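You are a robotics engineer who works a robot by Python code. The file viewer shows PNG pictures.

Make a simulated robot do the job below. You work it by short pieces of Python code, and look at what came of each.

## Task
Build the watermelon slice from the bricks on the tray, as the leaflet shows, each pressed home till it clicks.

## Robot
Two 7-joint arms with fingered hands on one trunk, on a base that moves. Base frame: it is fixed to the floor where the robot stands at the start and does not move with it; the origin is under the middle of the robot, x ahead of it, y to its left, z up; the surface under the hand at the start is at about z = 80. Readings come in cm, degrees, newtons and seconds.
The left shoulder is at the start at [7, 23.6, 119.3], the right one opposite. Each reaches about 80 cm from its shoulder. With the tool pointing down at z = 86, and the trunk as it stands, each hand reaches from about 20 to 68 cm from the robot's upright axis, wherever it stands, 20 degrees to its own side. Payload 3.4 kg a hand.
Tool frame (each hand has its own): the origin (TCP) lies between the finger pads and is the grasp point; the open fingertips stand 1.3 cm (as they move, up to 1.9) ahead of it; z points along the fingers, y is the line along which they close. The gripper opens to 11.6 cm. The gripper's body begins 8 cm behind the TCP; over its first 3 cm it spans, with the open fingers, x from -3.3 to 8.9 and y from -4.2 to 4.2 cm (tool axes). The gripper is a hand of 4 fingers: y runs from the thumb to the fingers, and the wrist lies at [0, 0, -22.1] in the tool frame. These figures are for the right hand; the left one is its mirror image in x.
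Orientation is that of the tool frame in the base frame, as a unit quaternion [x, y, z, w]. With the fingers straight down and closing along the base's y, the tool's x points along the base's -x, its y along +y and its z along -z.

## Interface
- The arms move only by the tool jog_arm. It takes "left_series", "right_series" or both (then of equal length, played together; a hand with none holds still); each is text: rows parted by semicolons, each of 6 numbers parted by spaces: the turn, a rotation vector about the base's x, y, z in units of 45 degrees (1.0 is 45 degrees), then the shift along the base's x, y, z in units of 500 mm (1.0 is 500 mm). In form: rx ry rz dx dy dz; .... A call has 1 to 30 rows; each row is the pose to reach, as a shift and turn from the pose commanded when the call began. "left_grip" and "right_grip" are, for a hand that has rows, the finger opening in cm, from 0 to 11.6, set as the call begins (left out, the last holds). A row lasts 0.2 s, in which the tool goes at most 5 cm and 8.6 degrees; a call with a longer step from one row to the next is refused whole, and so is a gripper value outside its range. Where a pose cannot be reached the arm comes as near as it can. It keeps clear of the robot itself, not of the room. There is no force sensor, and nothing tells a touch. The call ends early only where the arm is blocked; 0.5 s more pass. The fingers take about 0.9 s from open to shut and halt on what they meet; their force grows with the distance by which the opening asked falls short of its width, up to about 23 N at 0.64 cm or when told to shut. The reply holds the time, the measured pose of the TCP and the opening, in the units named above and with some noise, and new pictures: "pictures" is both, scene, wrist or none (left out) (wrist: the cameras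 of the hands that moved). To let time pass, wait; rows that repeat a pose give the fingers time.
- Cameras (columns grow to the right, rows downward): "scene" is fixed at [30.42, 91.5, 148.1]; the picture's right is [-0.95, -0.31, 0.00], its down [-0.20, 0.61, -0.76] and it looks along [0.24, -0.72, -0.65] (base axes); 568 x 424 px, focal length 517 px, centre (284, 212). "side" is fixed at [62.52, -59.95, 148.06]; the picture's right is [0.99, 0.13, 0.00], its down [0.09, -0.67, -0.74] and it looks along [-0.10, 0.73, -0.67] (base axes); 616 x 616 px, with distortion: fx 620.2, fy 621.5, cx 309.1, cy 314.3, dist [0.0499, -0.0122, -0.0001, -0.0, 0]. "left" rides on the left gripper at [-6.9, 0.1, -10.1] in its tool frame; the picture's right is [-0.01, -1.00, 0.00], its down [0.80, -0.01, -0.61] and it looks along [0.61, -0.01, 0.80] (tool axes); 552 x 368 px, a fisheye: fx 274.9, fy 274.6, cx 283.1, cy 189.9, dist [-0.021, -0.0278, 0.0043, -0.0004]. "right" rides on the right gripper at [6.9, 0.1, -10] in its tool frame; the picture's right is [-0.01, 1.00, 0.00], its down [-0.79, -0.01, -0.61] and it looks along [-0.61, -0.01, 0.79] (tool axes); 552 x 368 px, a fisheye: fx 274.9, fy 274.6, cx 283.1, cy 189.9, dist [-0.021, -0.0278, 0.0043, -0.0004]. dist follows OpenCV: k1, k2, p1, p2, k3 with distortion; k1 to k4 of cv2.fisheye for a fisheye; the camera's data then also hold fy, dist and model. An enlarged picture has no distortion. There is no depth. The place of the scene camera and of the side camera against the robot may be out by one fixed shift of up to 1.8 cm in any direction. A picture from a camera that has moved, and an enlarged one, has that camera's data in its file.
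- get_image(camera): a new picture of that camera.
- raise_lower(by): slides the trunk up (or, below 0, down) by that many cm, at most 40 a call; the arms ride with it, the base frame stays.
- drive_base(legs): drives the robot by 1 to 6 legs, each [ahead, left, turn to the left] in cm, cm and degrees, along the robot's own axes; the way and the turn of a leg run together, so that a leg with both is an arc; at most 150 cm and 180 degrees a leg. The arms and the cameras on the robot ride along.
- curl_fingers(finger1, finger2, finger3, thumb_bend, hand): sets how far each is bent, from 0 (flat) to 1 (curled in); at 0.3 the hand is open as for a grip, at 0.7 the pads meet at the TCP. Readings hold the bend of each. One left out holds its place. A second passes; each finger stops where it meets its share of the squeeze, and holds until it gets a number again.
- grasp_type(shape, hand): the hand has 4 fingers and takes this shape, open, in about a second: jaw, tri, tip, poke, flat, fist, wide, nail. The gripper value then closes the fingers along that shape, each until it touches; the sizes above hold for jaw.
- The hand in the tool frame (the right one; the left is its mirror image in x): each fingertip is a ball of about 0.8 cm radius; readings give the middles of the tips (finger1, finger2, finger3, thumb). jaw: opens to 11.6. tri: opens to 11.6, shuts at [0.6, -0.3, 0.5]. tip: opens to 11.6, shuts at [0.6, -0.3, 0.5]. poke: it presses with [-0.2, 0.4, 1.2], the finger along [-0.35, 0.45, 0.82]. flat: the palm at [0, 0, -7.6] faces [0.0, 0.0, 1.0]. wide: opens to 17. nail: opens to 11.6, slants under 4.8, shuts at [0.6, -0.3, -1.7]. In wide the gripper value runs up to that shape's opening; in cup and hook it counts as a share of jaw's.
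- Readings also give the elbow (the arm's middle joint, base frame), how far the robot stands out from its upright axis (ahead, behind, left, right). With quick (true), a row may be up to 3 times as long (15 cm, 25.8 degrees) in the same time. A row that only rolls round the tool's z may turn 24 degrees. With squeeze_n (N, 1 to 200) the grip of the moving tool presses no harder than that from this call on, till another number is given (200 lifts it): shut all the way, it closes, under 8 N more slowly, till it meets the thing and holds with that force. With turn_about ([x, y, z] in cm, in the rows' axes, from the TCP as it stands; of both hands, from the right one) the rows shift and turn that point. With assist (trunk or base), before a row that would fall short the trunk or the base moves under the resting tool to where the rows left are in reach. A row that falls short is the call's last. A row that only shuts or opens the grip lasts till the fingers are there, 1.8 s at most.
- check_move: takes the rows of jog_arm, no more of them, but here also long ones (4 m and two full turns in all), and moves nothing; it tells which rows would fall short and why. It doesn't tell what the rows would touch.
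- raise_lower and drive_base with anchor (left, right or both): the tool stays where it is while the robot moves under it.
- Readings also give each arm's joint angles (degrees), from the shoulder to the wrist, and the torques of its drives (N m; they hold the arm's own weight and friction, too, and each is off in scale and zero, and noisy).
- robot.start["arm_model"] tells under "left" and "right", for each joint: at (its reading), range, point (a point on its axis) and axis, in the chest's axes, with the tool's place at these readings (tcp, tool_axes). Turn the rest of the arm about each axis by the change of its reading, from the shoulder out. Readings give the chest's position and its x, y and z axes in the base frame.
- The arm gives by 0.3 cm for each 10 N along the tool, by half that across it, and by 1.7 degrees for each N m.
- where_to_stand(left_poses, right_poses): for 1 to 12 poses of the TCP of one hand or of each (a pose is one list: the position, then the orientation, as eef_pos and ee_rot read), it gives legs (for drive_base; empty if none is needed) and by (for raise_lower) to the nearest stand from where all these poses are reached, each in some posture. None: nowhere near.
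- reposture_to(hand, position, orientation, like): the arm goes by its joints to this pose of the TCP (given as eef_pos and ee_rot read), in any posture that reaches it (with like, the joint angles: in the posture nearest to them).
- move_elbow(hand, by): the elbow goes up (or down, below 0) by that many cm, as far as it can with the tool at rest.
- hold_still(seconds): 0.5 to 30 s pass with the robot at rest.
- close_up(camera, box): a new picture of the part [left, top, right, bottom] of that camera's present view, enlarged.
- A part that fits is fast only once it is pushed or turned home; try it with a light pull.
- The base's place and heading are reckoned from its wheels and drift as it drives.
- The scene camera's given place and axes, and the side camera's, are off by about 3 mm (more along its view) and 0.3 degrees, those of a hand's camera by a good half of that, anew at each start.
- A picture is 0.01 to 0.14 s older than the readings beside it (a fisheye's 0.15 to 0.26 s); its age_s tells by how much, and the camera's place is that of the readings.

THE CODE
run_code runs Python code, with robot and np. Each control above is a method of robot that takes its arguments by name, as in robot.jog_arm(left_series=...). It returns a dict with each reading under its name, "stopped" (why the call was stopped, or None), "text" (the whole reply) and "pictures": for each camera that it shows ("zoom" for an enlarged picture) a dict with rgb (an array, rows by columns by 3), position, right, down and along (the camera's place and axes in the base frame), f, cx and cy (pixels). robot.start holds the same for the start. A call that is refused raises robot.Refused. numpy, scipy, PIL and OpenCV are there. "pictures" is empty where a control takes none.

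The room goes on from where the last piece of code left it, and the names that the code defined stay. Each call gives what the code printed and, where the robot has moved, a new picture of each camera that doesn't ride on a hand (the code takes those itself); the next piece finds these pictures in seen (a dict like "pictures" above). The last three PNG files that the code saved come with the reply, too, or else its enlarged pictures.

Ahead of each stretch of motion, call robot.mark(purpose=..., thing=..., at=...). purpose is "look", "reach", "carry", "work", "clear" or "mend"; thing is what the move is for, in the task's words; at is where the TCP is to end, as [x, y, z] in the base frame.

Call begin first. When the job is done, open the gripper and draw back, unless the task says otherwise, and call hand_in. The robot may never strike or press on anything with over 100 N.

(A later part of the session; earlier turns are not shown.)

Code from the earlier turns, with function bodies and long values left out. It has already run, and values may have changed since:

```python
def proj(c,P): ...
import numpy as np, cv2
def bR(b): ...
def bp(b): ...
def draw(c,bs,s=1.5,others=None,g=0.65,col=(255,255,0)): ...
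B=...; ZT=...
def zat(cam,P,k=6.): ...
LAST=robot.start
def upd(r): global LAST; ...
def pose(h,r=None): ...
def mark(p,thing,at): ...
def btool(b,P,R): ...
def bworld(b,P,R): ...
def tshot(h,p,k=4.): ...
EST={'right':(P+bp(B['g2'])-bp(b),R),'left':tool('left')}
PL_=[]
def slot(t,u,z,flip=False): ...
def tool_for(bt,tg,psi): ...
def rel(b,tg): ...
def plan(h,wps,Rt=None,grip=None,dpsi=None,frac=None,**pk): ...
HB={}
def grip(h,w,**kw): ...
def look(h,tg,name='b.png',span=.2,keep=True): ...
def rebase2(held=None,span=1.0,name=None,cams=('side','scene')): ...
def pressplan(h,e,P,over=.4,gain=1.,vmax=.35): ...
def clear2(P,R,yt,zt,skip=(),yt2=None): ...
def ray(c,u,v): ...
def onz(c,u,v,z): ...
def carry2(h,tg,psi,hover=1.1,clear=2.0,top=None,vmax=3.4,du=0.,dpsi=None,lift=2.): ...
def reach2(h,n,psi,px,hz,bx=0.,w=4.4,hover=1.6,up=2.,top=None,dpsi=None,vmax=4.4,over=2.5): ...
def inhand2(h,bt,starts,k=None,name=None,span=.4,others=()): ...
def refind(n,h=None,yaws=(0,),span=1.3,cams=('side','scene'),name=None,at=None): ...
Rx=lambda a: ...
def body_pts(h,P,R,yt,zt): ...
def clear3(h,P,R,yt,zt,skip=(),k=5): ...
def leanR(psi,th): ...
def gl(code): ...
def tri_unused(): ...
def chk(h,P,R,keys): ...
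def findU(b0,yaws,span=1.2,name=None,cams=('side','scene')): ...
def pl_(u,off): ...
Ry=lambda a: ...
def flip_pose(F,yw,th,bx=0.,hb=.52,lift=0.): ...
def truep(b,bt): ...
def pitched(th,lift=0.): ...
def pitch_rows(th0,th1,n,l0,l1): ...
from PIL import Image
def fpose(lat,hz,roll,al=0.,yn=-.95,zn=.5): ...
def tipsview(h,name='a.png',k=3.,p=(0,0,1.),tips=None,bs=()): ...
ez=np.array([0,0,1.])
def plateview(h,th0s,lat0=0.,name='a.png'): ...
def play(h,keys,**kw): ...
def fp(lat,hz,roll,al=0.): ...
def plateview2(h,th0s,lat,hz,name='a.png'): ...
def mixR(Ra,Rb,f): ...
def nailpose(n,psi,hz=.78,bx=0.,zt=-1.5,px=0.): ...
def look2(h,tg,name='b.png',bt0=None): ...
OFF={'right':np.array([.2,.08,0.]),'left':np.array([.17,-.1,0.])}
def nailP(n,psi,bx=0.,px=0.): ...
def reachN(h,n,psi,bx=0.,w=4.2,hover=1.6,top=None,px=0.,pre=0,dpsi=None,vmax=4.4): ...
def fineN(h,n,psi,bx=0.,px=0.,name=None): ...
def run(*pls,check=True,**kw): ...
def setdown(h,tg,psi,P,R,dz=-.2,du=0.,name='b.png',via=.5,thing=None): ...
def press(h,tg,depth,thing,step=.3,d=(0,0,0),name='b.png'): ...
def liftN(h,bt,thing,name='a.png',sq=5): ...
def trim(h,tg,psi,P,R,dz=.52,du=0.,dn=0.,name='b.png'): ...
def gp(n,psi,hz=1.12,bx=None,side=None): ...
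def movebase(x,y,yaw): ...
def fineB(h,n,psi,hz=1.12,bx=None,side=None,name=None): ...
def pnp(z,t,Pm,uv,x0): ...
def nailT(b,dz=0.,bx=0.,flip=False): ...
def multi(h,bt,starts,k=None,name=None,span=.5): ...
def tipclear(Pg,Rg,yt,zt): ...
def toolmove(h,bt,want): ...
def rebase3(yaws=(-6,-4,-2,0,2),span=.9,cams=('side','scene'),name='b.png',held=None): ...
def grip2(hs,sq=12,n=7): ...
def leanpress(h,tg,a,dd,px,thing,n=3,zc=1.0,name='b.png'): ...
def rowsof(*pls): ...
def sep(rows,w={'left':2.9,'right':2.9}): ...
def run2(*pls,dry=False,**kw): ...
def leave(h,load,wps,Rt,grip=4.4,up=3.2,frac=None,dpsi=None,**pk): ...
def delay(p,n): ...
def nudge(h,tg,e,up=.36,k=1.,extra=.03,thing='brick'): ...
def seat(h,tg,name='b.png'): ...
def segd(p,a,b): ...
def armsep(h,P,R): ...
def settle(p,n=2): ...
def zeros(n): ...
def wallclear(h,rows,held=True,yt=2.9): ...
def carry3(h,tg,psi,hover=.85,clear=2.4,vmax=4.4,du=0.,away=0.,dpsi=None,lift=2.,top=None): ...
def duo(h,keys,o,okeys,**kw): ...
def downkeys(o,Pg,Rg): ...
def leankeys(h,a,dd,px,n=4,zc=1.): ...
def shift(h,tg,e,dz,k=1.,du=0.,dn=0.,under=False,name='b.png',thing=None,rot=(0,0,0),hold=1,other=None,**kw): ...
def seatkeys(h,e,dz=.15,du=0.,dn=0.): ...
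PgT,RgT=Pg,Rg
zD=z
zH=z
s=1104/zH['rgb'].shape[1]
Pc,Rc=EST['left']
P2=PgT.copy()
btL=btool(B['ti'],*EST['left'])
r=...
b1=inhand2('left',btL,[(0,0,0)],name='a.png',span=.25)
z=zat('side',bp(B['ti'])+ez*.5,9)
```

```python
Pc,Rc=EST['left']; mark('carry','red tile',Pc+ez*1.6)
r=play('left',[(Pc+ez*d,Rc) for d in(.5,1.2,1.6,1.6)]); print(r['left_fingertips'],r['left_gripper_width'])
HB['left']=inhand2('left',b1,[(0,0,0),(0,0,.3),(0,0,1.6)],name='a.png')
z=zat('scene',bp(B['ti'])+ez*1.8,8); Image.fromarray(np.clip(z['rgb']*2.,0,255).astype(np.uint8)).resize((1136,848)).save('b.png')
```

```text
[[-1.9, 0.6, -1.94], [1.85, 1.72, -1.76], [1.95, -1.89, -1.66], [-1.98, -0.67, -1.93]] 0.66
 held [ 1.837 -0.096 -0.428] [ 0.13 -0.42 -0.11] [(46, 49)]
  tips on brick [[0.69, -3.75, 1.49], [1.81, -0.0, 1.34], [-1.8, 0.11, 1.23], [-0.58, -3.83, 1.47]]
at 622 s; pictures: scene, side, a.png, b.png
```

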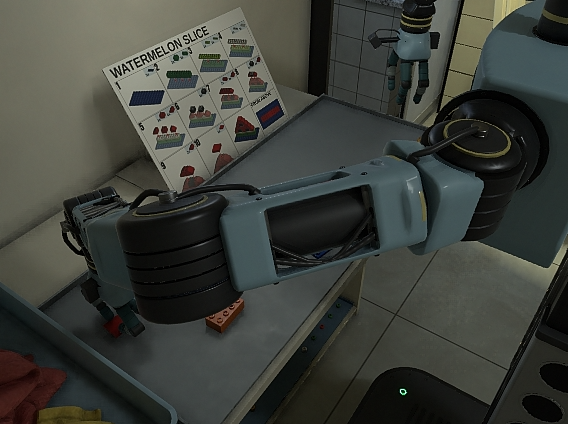

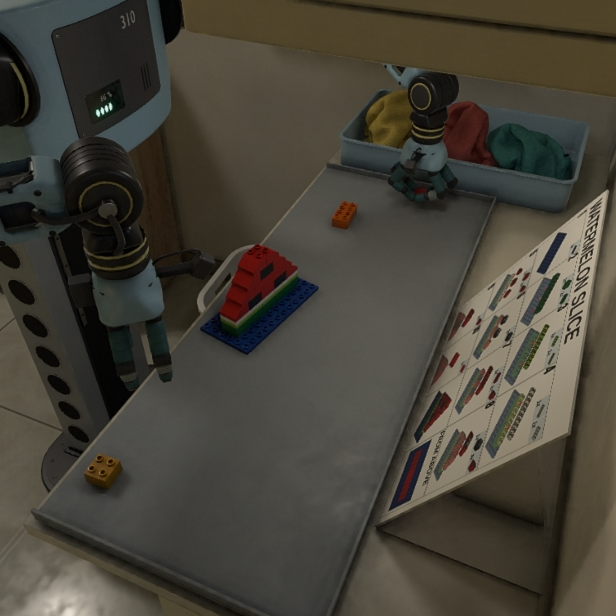

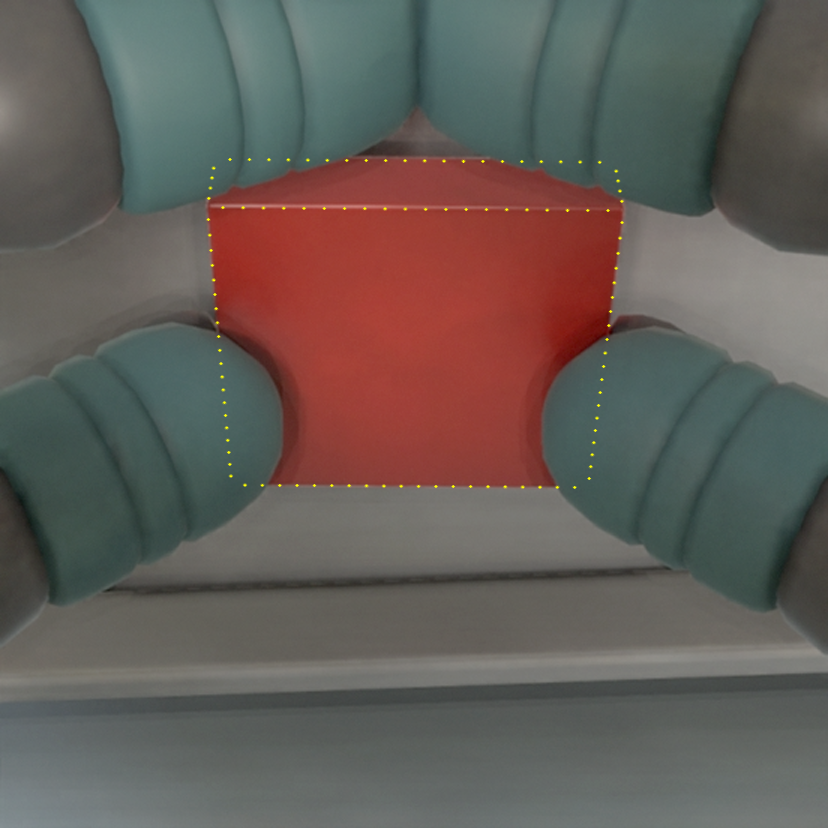

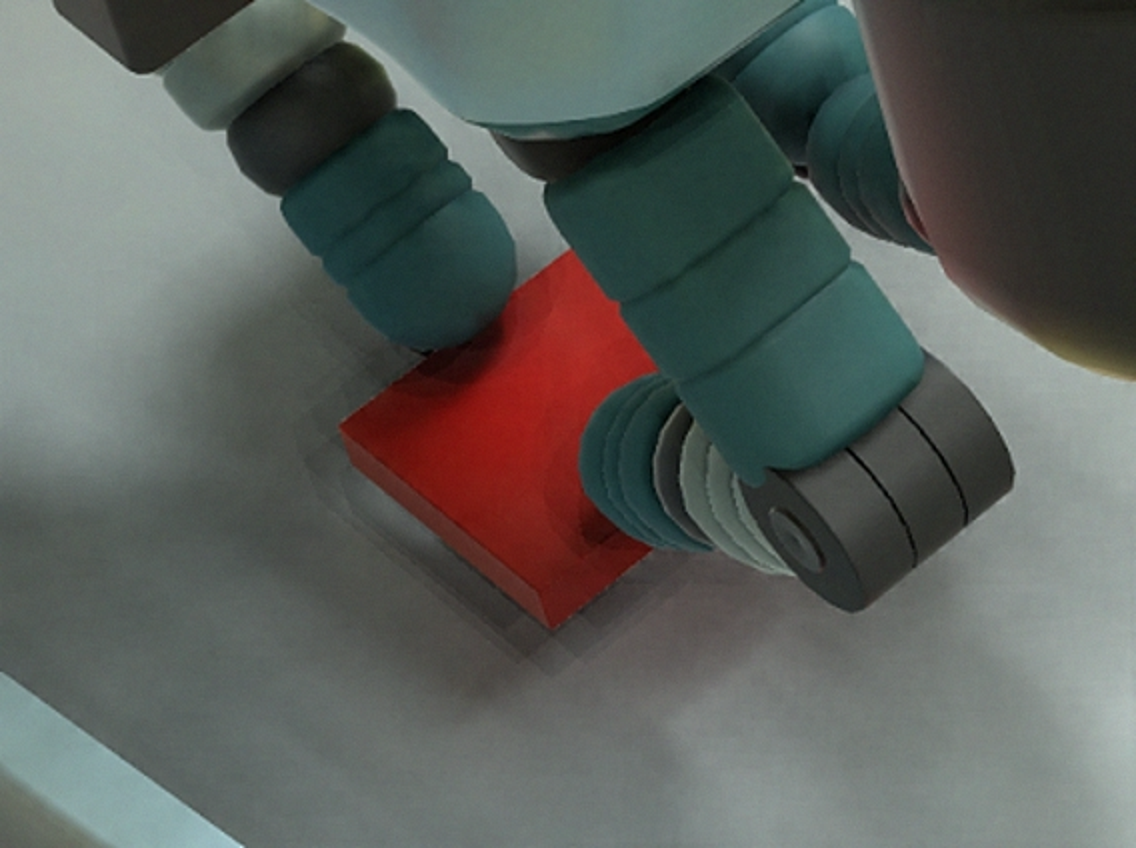

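```python
h='left'; rebase2(span=.4,cams=('side',)); psi=B['base']['yaw']-180; tg=slot('tile',0,11.52)
Pt,Rt=tool_for(HB[h],tg,psi); Pc,Rc=EST[h]; ux=bR(B['base'])[:,0]
pl=settle(plan(h,[Pc+ez*3.5,Pt+ux*12+ez*2.4,Pt+ez*2.4,Pt+ez*.85],Rt,frac=[0,.8,1,1],vmax=3.6,rnd=2.),2)
rows=run2(pl,dry=True); wc=wallclear(h,rows[h]); print(wc)
for w,d in rows['left']: print((EST['left'][0]+d).round(1),np.degrees(w).round(1))
assert min(wc)>.35
mark('carry','red tile',pl['end'][0]); r=run2(pl); print(r['left_fingertips'])
rebase2(span=.4,held=bworld(HB[h],*EST[h]))
tg=slot('tile',0,11.52); P,R,e=look(h,tg); OFF[h]=pose(h)[0]-P
```

```text
plate moved [ 0.009 -0.002  0.   ] -0.0 [(1072, 1132)]
18 rows, sep [55.5, 53.3, 50.0, 46.6, 43.3, 40.0, 36.8, 33.6, 30.5, 27.4, 24.4, 21.1, 17.7, 14.4, 12.1, 11.7, 11.7, 11.7] every row is in reach
left fingertips at the last pose, as now bent (base frame): [[44.5, 10.6, 94.7], [47.4, 13.4, 94.5], [44.2, 15.1, 94.5], [43.4, 11.2, 94.7]]
[9.0, 9.0, 9.0, 9.0, 9.0, 9.0, 9.0, 9.0, 9.0, 8.46, 6.59, 4.72, 2.79, 2.01, 1.23, 0.56, 0.56, 0.56]
[70.6 49.1 84. ] [ 0. -0. -0.]
[69.5 47.7 86.1] [ 0.  -0.  -0.3]
[67.4 45.  87. ] [ 0.  -0.  -0.9]
[65.3 42.4 87.9] [ 0.  -0.  -1.5]
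[63.3 39.8 88.8] [ 0.  -0.  -2.1]
[61.2 37.1 89.7] [ 0.  -0.  -2.7]
[59.1 34.5 90.6] [ 0.  -0.  -3.3]
[57.  31.8 91.5] [ 0.1 -0.1 -3.9]
[54.9 29.2 92.4] [ 0.1 -0.1 -4.5]
[52.9 26.6 93.3] [ 0.1 -0.1 -5.1]
[50.8 23.9 94.2] [ 0.1 -0.1 -5.6]
[49.  21.  94.4] [ 0.1 -0.1 -6.1]
[47.4 17.9 94.4] [ 0.1 -0.1 -6.5]
[45.8 14.8 94.4] [ 0.1 -0.1 -7. ]
[44.8 12.9 93.7] [ 0.1 -0.1 -7.2]
[44.7 12.6 92.9] [ 0.1 -0.1 -7.3]
[44.7 12.6 92.9] [ 0.1 -0.1 -7.3]
[44.7 12.6 92.9] [ 0.1 -0.1 -7.3]
left 18 rows t=629.7 sep 11.7 read-est [ 0.22 -0.1  -0.04] [-0.06  0.33 -0.16] w 0.62
[[-1.9, 0.6, -1.94], [1.84, 1.72, -1.72], [1.95, -1.89, -1.66], [-1.98, -0.67, -1.93]]
 plate moved [0.005 0.007 0.   ] 0.01 [(1072, 1132), (1091, 1146)]
 held [ 1.797 -0.093 -0.443] [ 0.21  0.03 -0.09] [(48, 48)]
 seen-est [0.094 0.005 0.013] [-0.17  0.08 -0.06] (1366, 1412, 0.37)
 off slot [ 0.005 -0.093  0.871] [ 0.07 -0.26 -0.09]
at 632 s; pictures: scene, side, b.png
```

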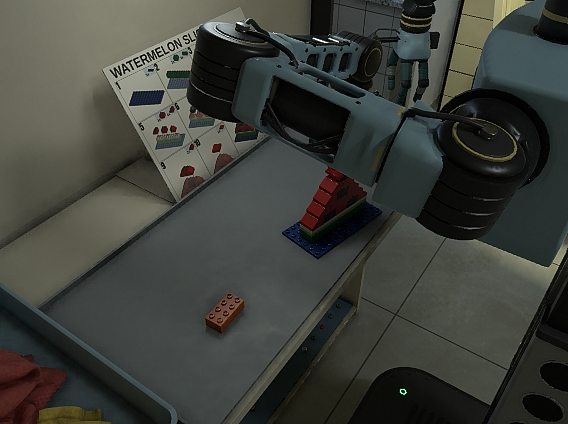

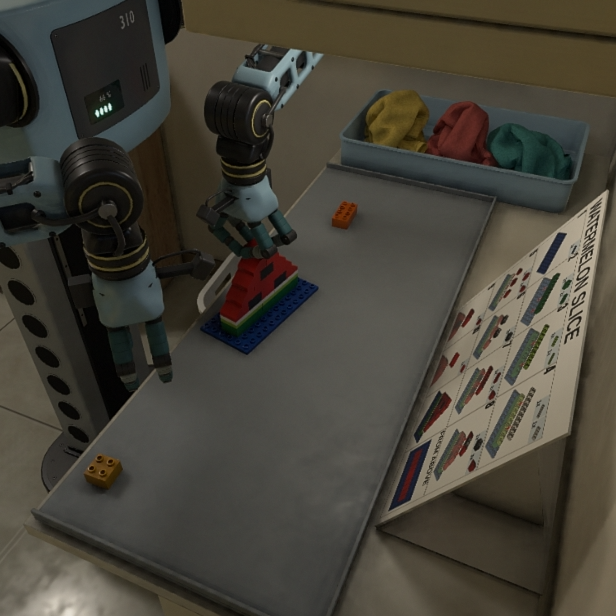

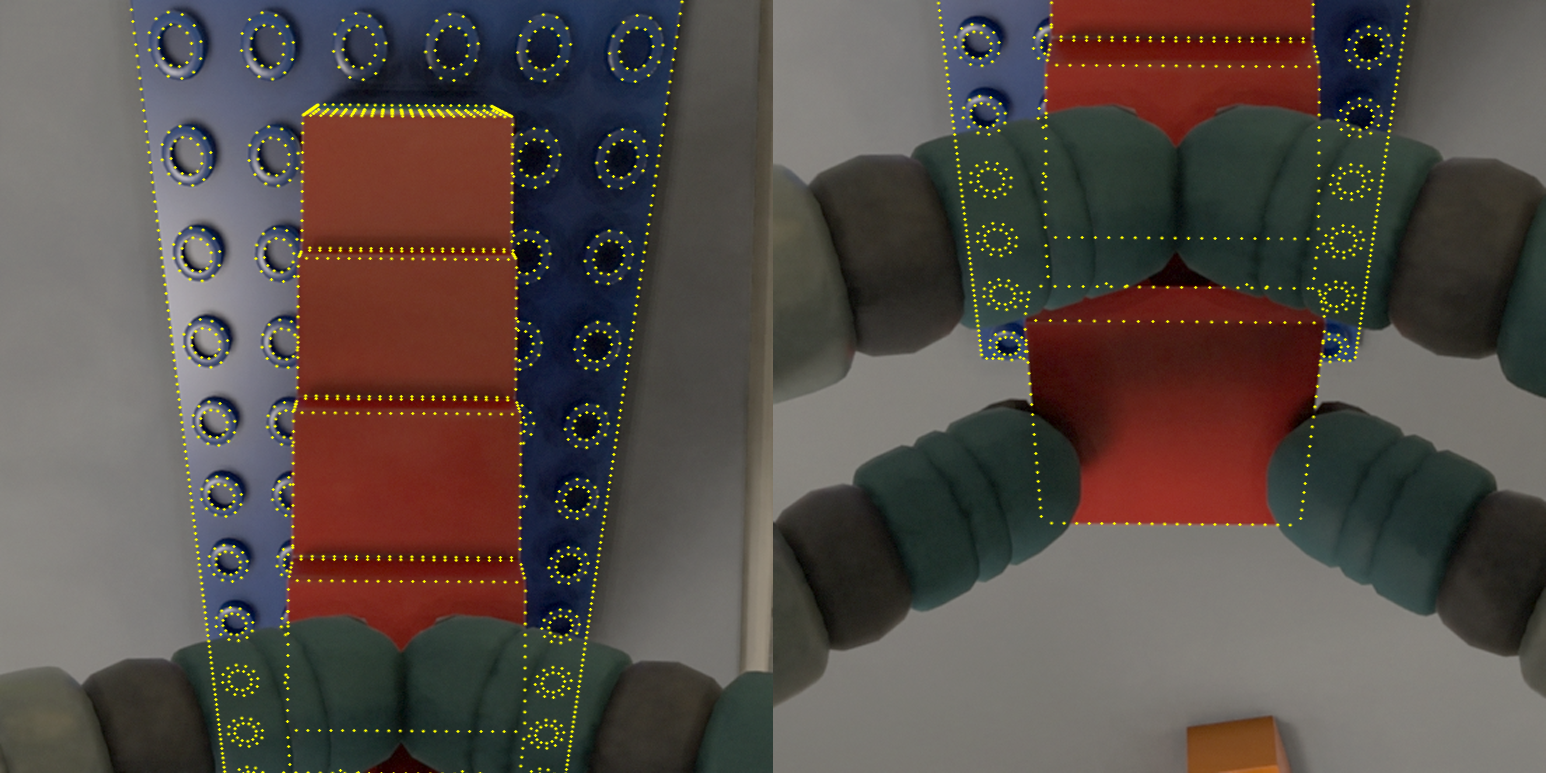

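```python
P,R,e=shift(h,tg,e,.58,k=.8,thing='red tile',hold=2)
bw=bworld(HB[h],P,R)
z=zat('side',bp(tg),11); im=draw(z,[bw]+PL_[-2:],1.7); Image.fromarray(im).save('a.png')
z=zat('scene',bp(tg),9); im=draw(z,[bw]+PL_[-2:],1.9); Image.fromarray(im).save('c.png')
```

```text
held [ 1.79  -0.093 -0.45 ] [ 0.15  0.12 -0.05] [(46, 48)]
 seen-est [ 0.094 -0.048 -0.024] [-0.16  0.09 -0.06] (1341, 1384, 0.37)
 off slot [-0.053 -0.043  0.551] [ 0.02 -0.36 -0.12]
at 636 s; pictures: scene, side, b.png, a.png, c.png
```

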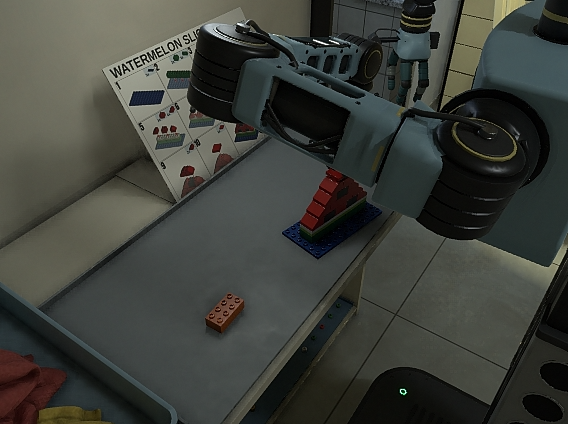

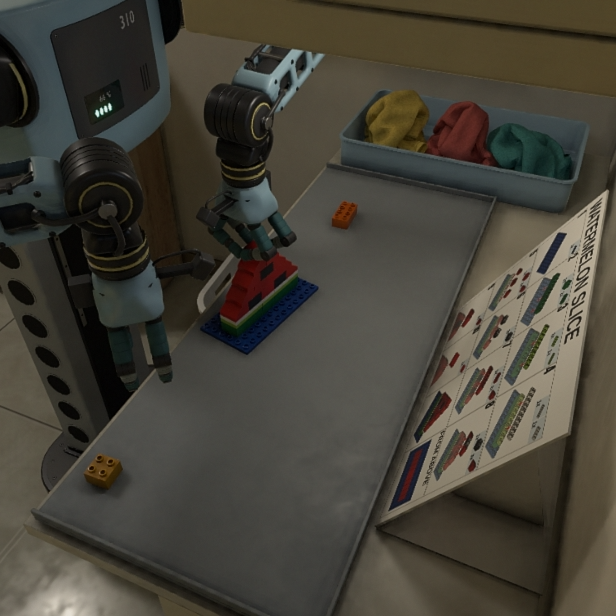

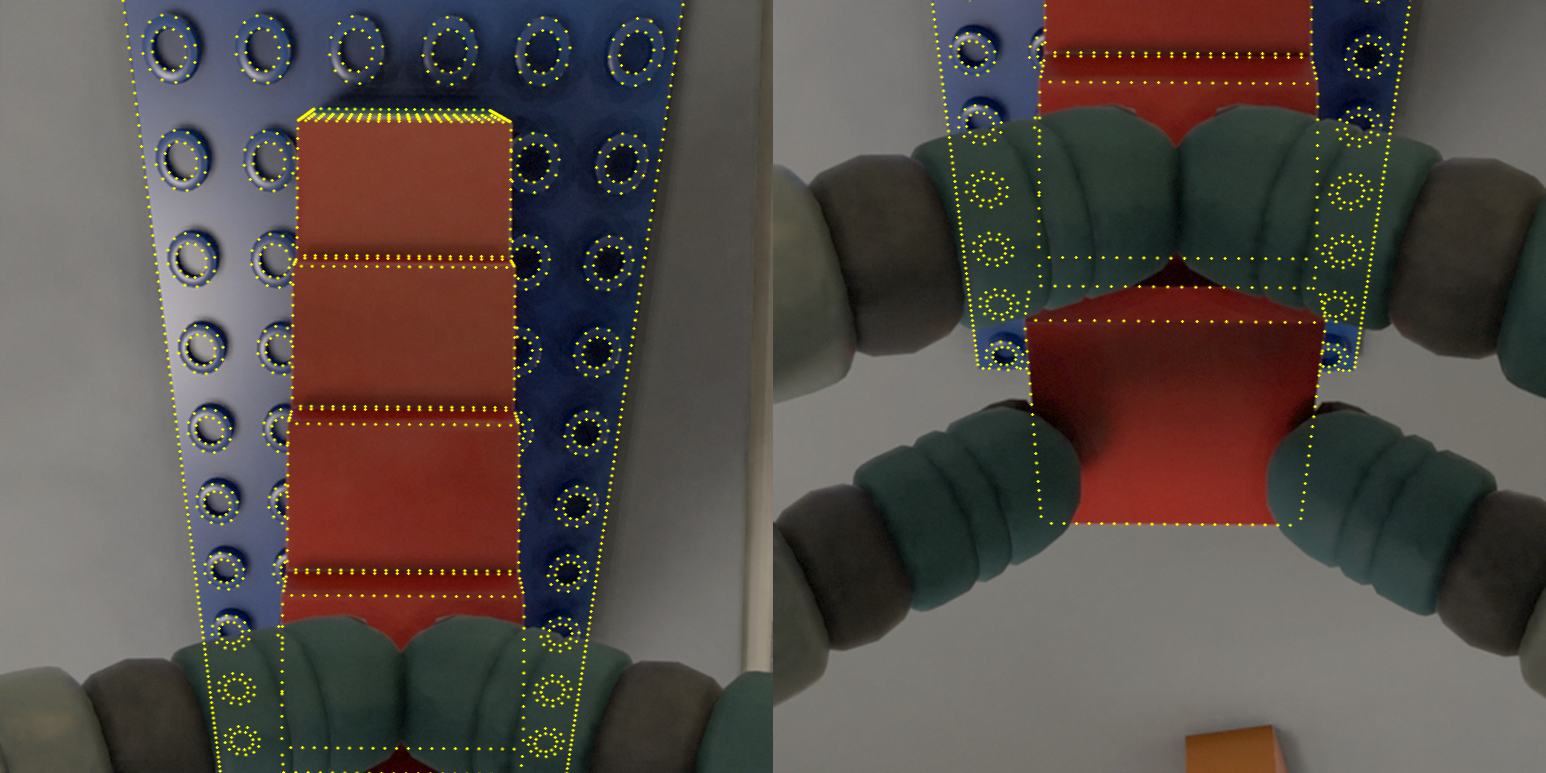

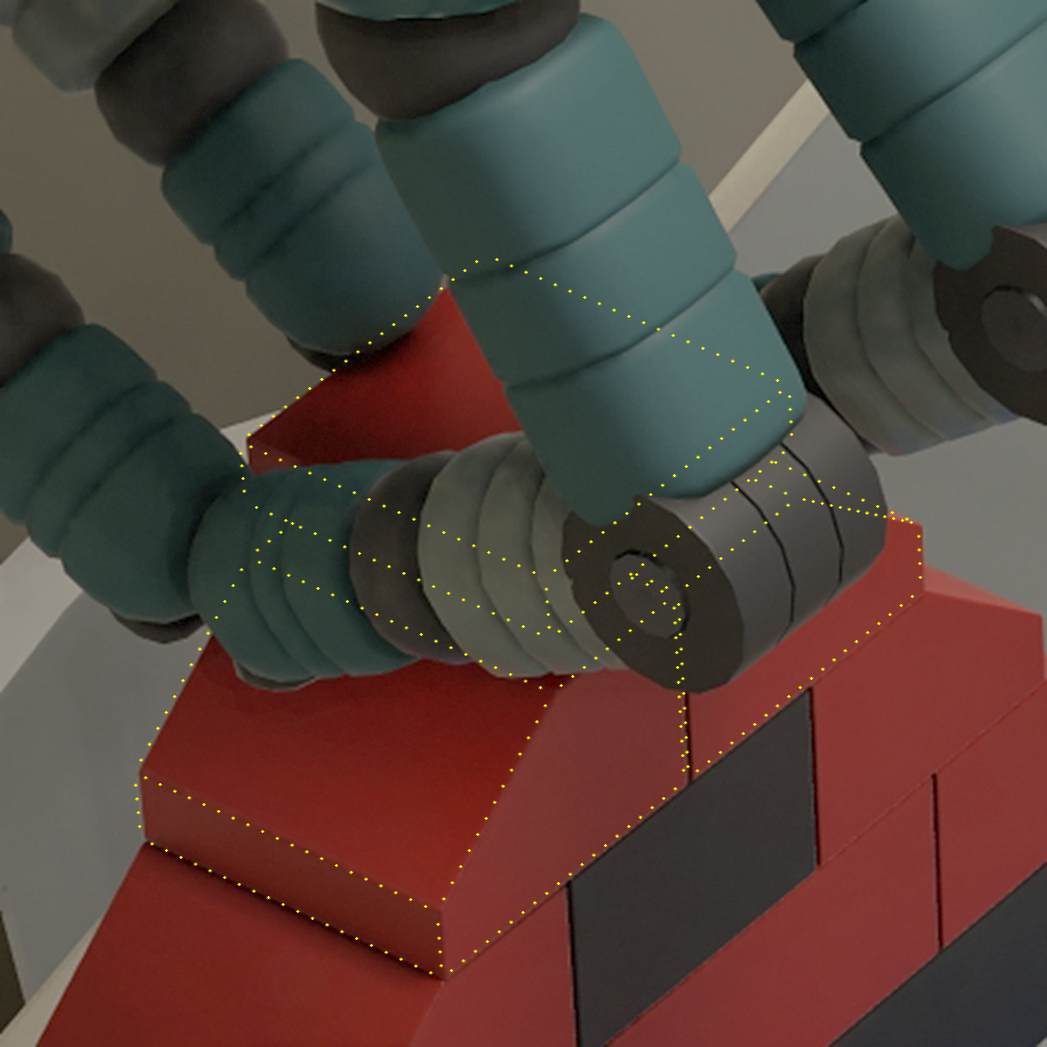

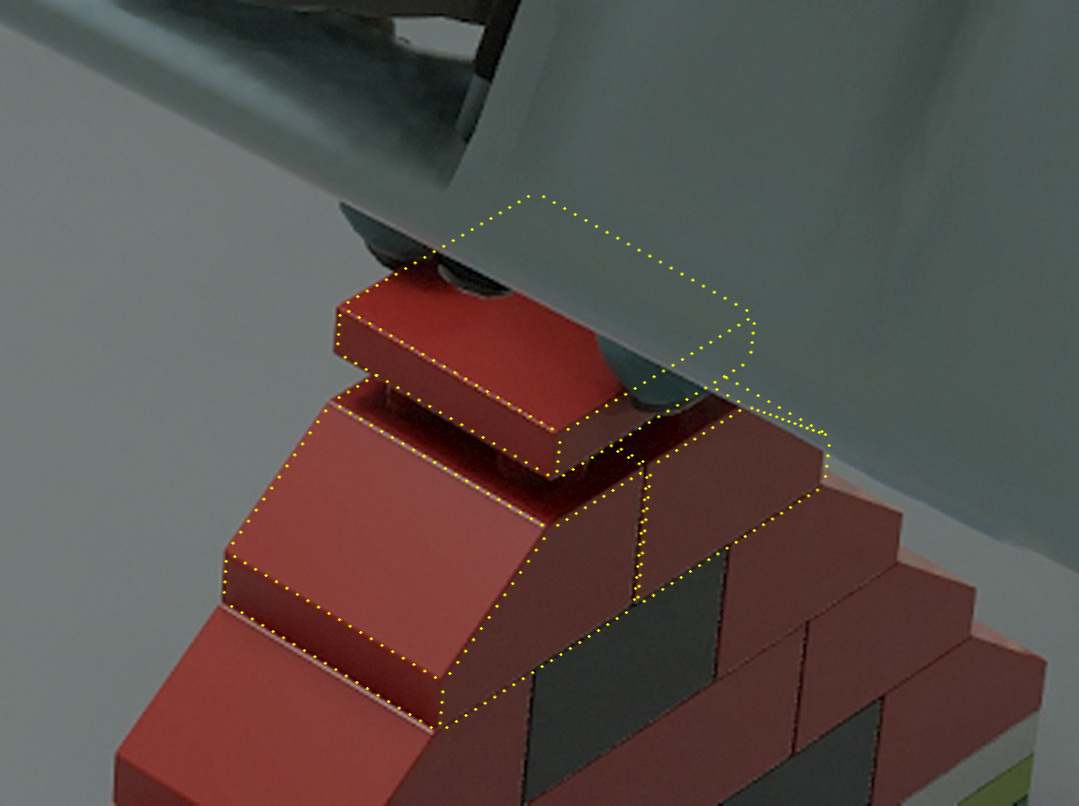

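```python
keys=seatkeys(h,e,dz=.17); mark('work','seat the red tile',keys[-1][0]); r=play(h,keys); print(r['left_fingertips']); P,R,e=look2(h,tg)
z=zat('scene',bp(tg),9); Image.fromarray(np.clip(z['rgb']*2.2,0,255).astype(np.uint8)).resize((1136,848),Image.LANCZOS).save('a.png')
```

```text
[[-1.9, 0.6, -1.94], [1.84, 1.72, -1.72], [1.88, -1.78, -1.76], [-1.98, -0.67, -1.93]]
 seen-est [-0.02  -0.1    0.146] [-0.16  0.05 -0.07] (1283, 1344, 0.36)
 off slot [-0.012 -0.017  0.313] [ 0.03 -0.35 -0.25] [(47, 47)] load 0.11 read-seen [ 0.21  0.02 -0.23]
at 640 s; pictures: scene, side, b.png, a.png
```

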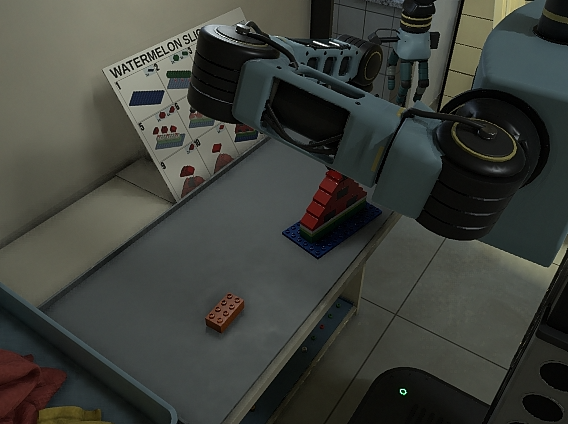

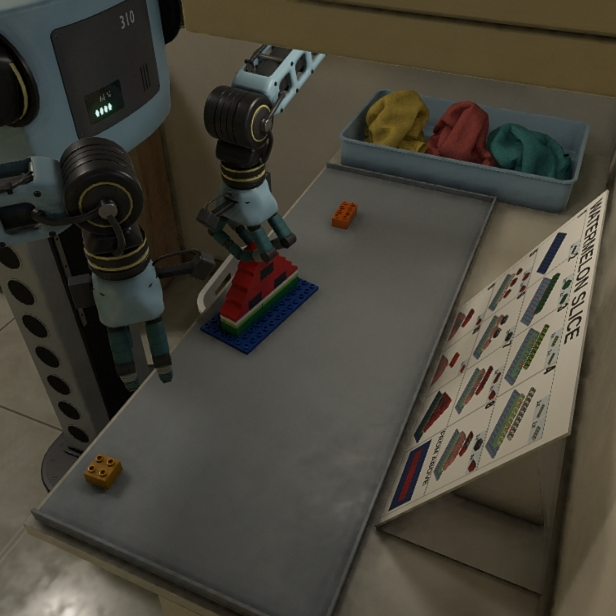

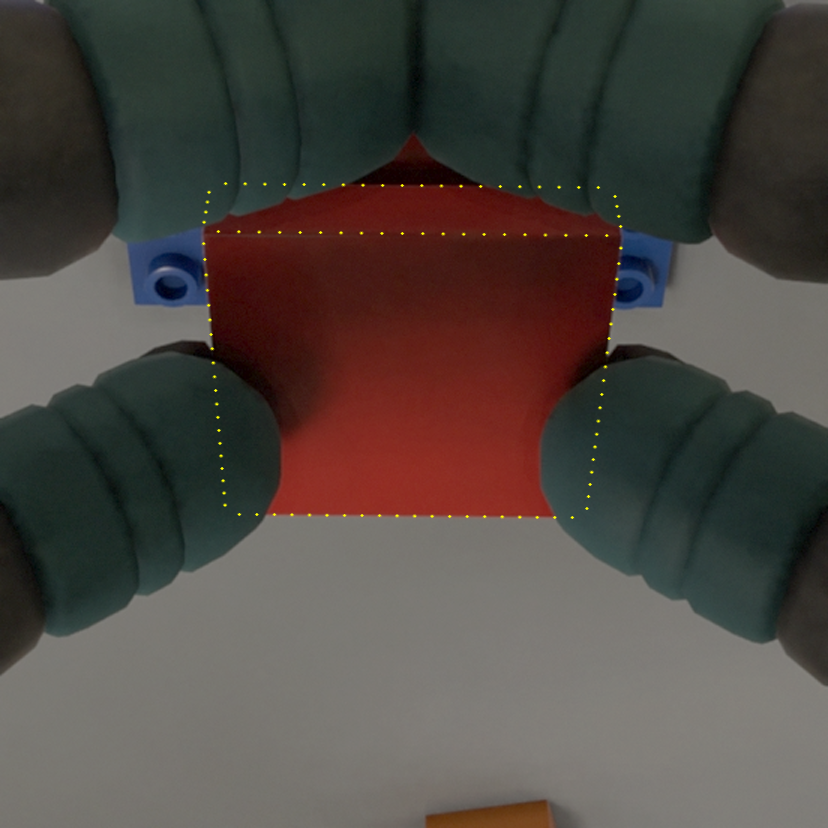

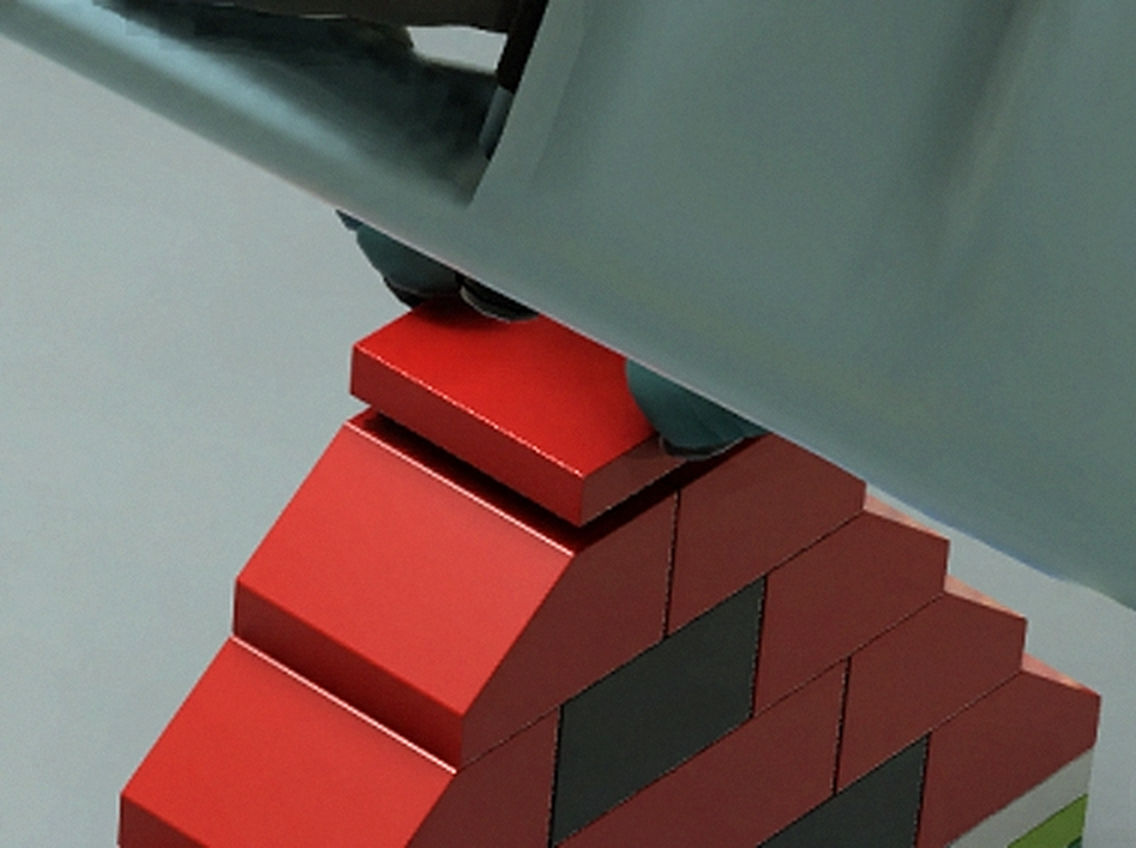

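```python
P,R,e=press(h,tg,.95,'red tile',step=.25)
z=zat('scene',bp(tg),9); Image.fromarray(np.clip(z['rgb']*2.2,0,255).astype(np.uint8)).resize((1136,848),Image.LANCZOS).save('a.png')
```

```text
tq [5.76, -0.42, 2.02, -0.27, 0.02, 0.44, -0.02] [[-1.9, 0.6, -1.94], [1.89, 1.69, -1.81], [1.9, -1.84, -1.8], [-1.98, -0.67, -1.93]]
 seen-est [ 0.066 -0.045  0.132] [-0.2  -0.04 -0.08] (1269, 1308, 0.39)
 off slot [0.025 0.009 0.051] [-0.07  0.52  0.06] [(53, 56)] load 0.67 read-seen [ 0.13 -0.03 -0.21]
at 645 s; pictures: scene, side, b.png, a.png
```

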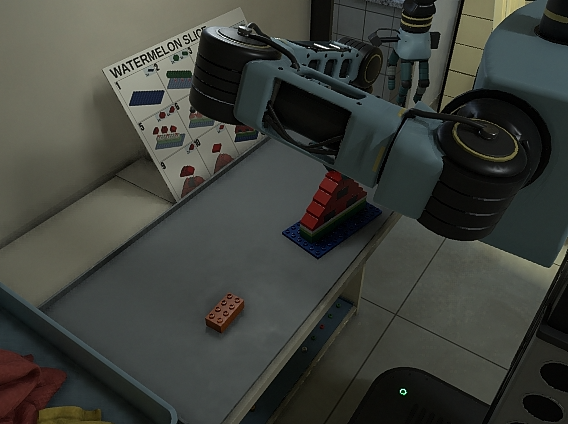

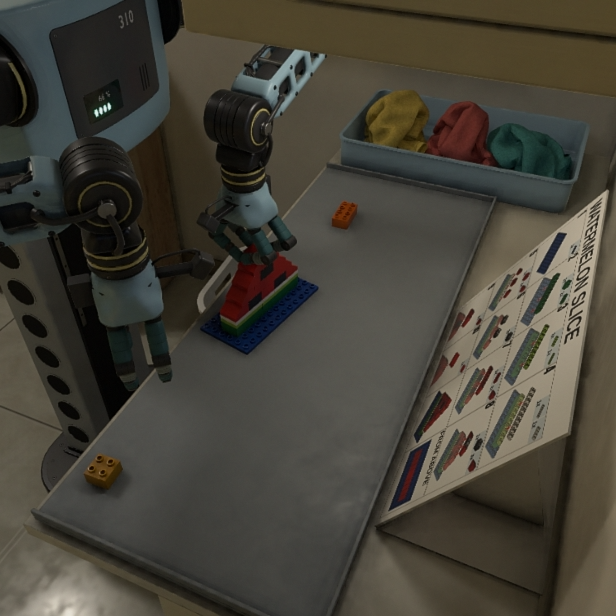

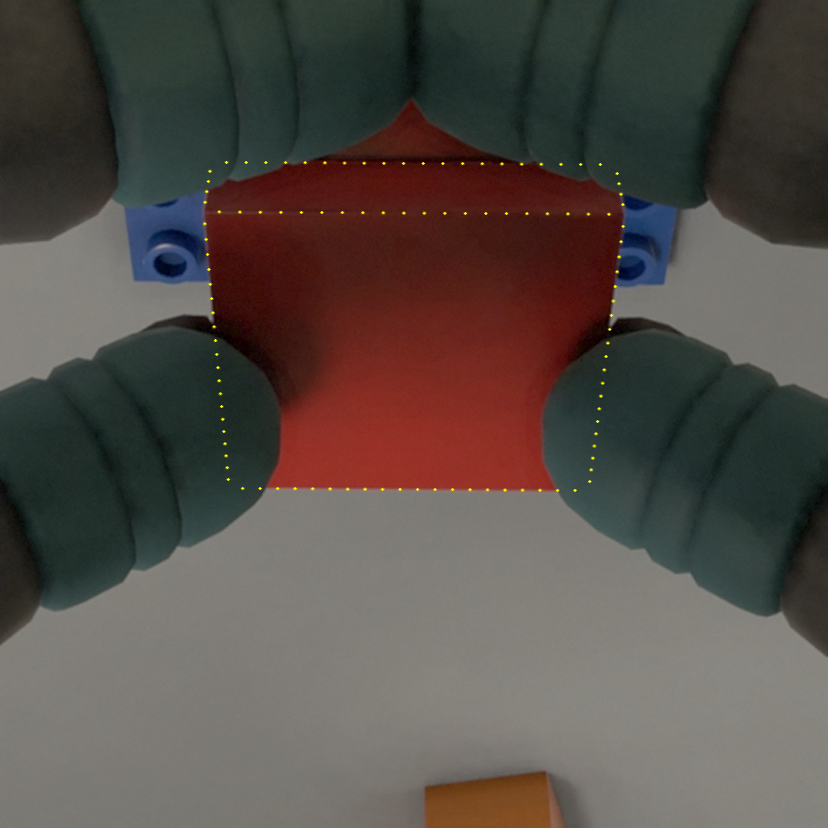

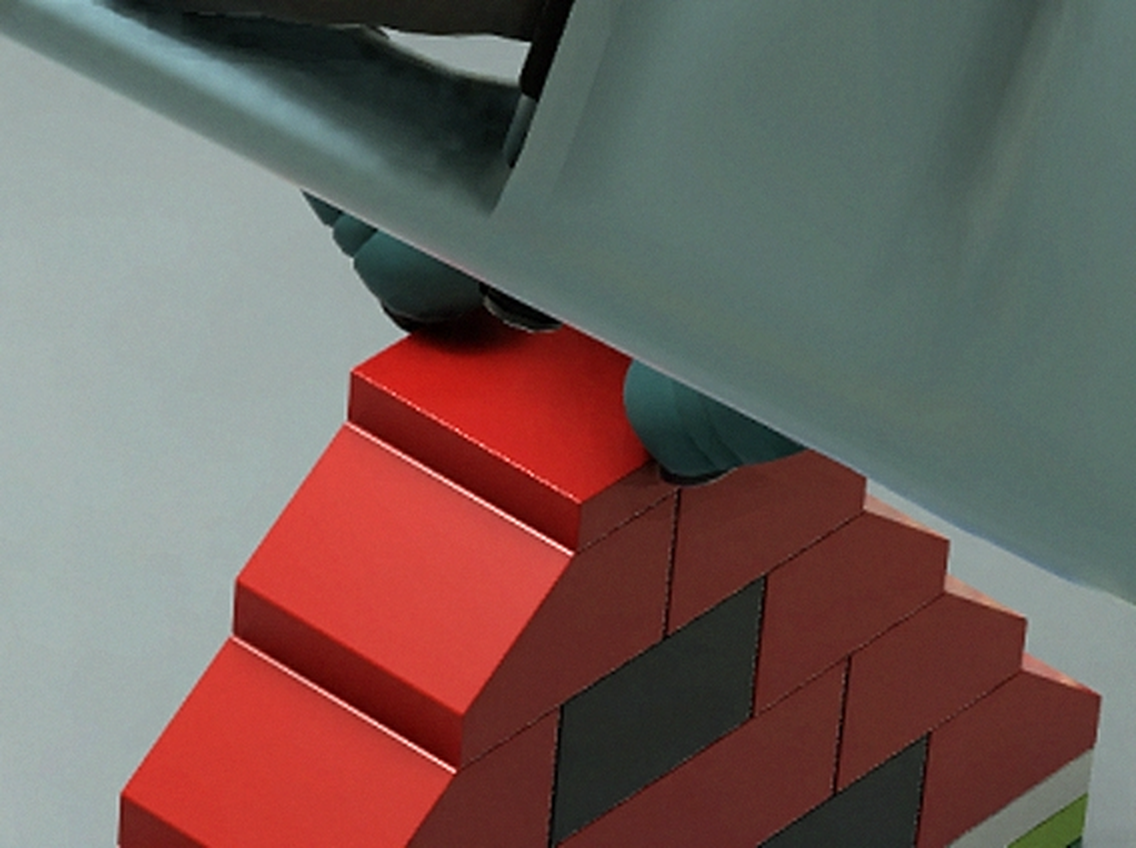

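```python
PL_.append(dict(tg)); B.pop('ti')
c=bp(B['base'])+ez*5
z=zat('scene',c,5); Image.fromarray(np.clip((z['rgb']/255.)**.7*255*1.6,0,255).astype(np.uint8)).resize((1420,1060),Image.LANCZOS).save('a.png')
z=zat('side',c,4.8); Image.fromarray(np.clip((z['rgb']/255.)**.8*255*1.5,0,255).astype(np.uint8)).resize((1232,1232),Image.LANCZOS).save('b.png')
z=robot.close_up(camera='scene',box=[130,90,290,210])['pictures']['zoom']; Image.fromarray(np.clip(z['rgb']*1.5,0,255).astype(np.uint8)).resize((1136,848),Image.LANCZOS).save('c.png')
```

```text
at 649 s; pictures: a.png, b.png, c.png
```

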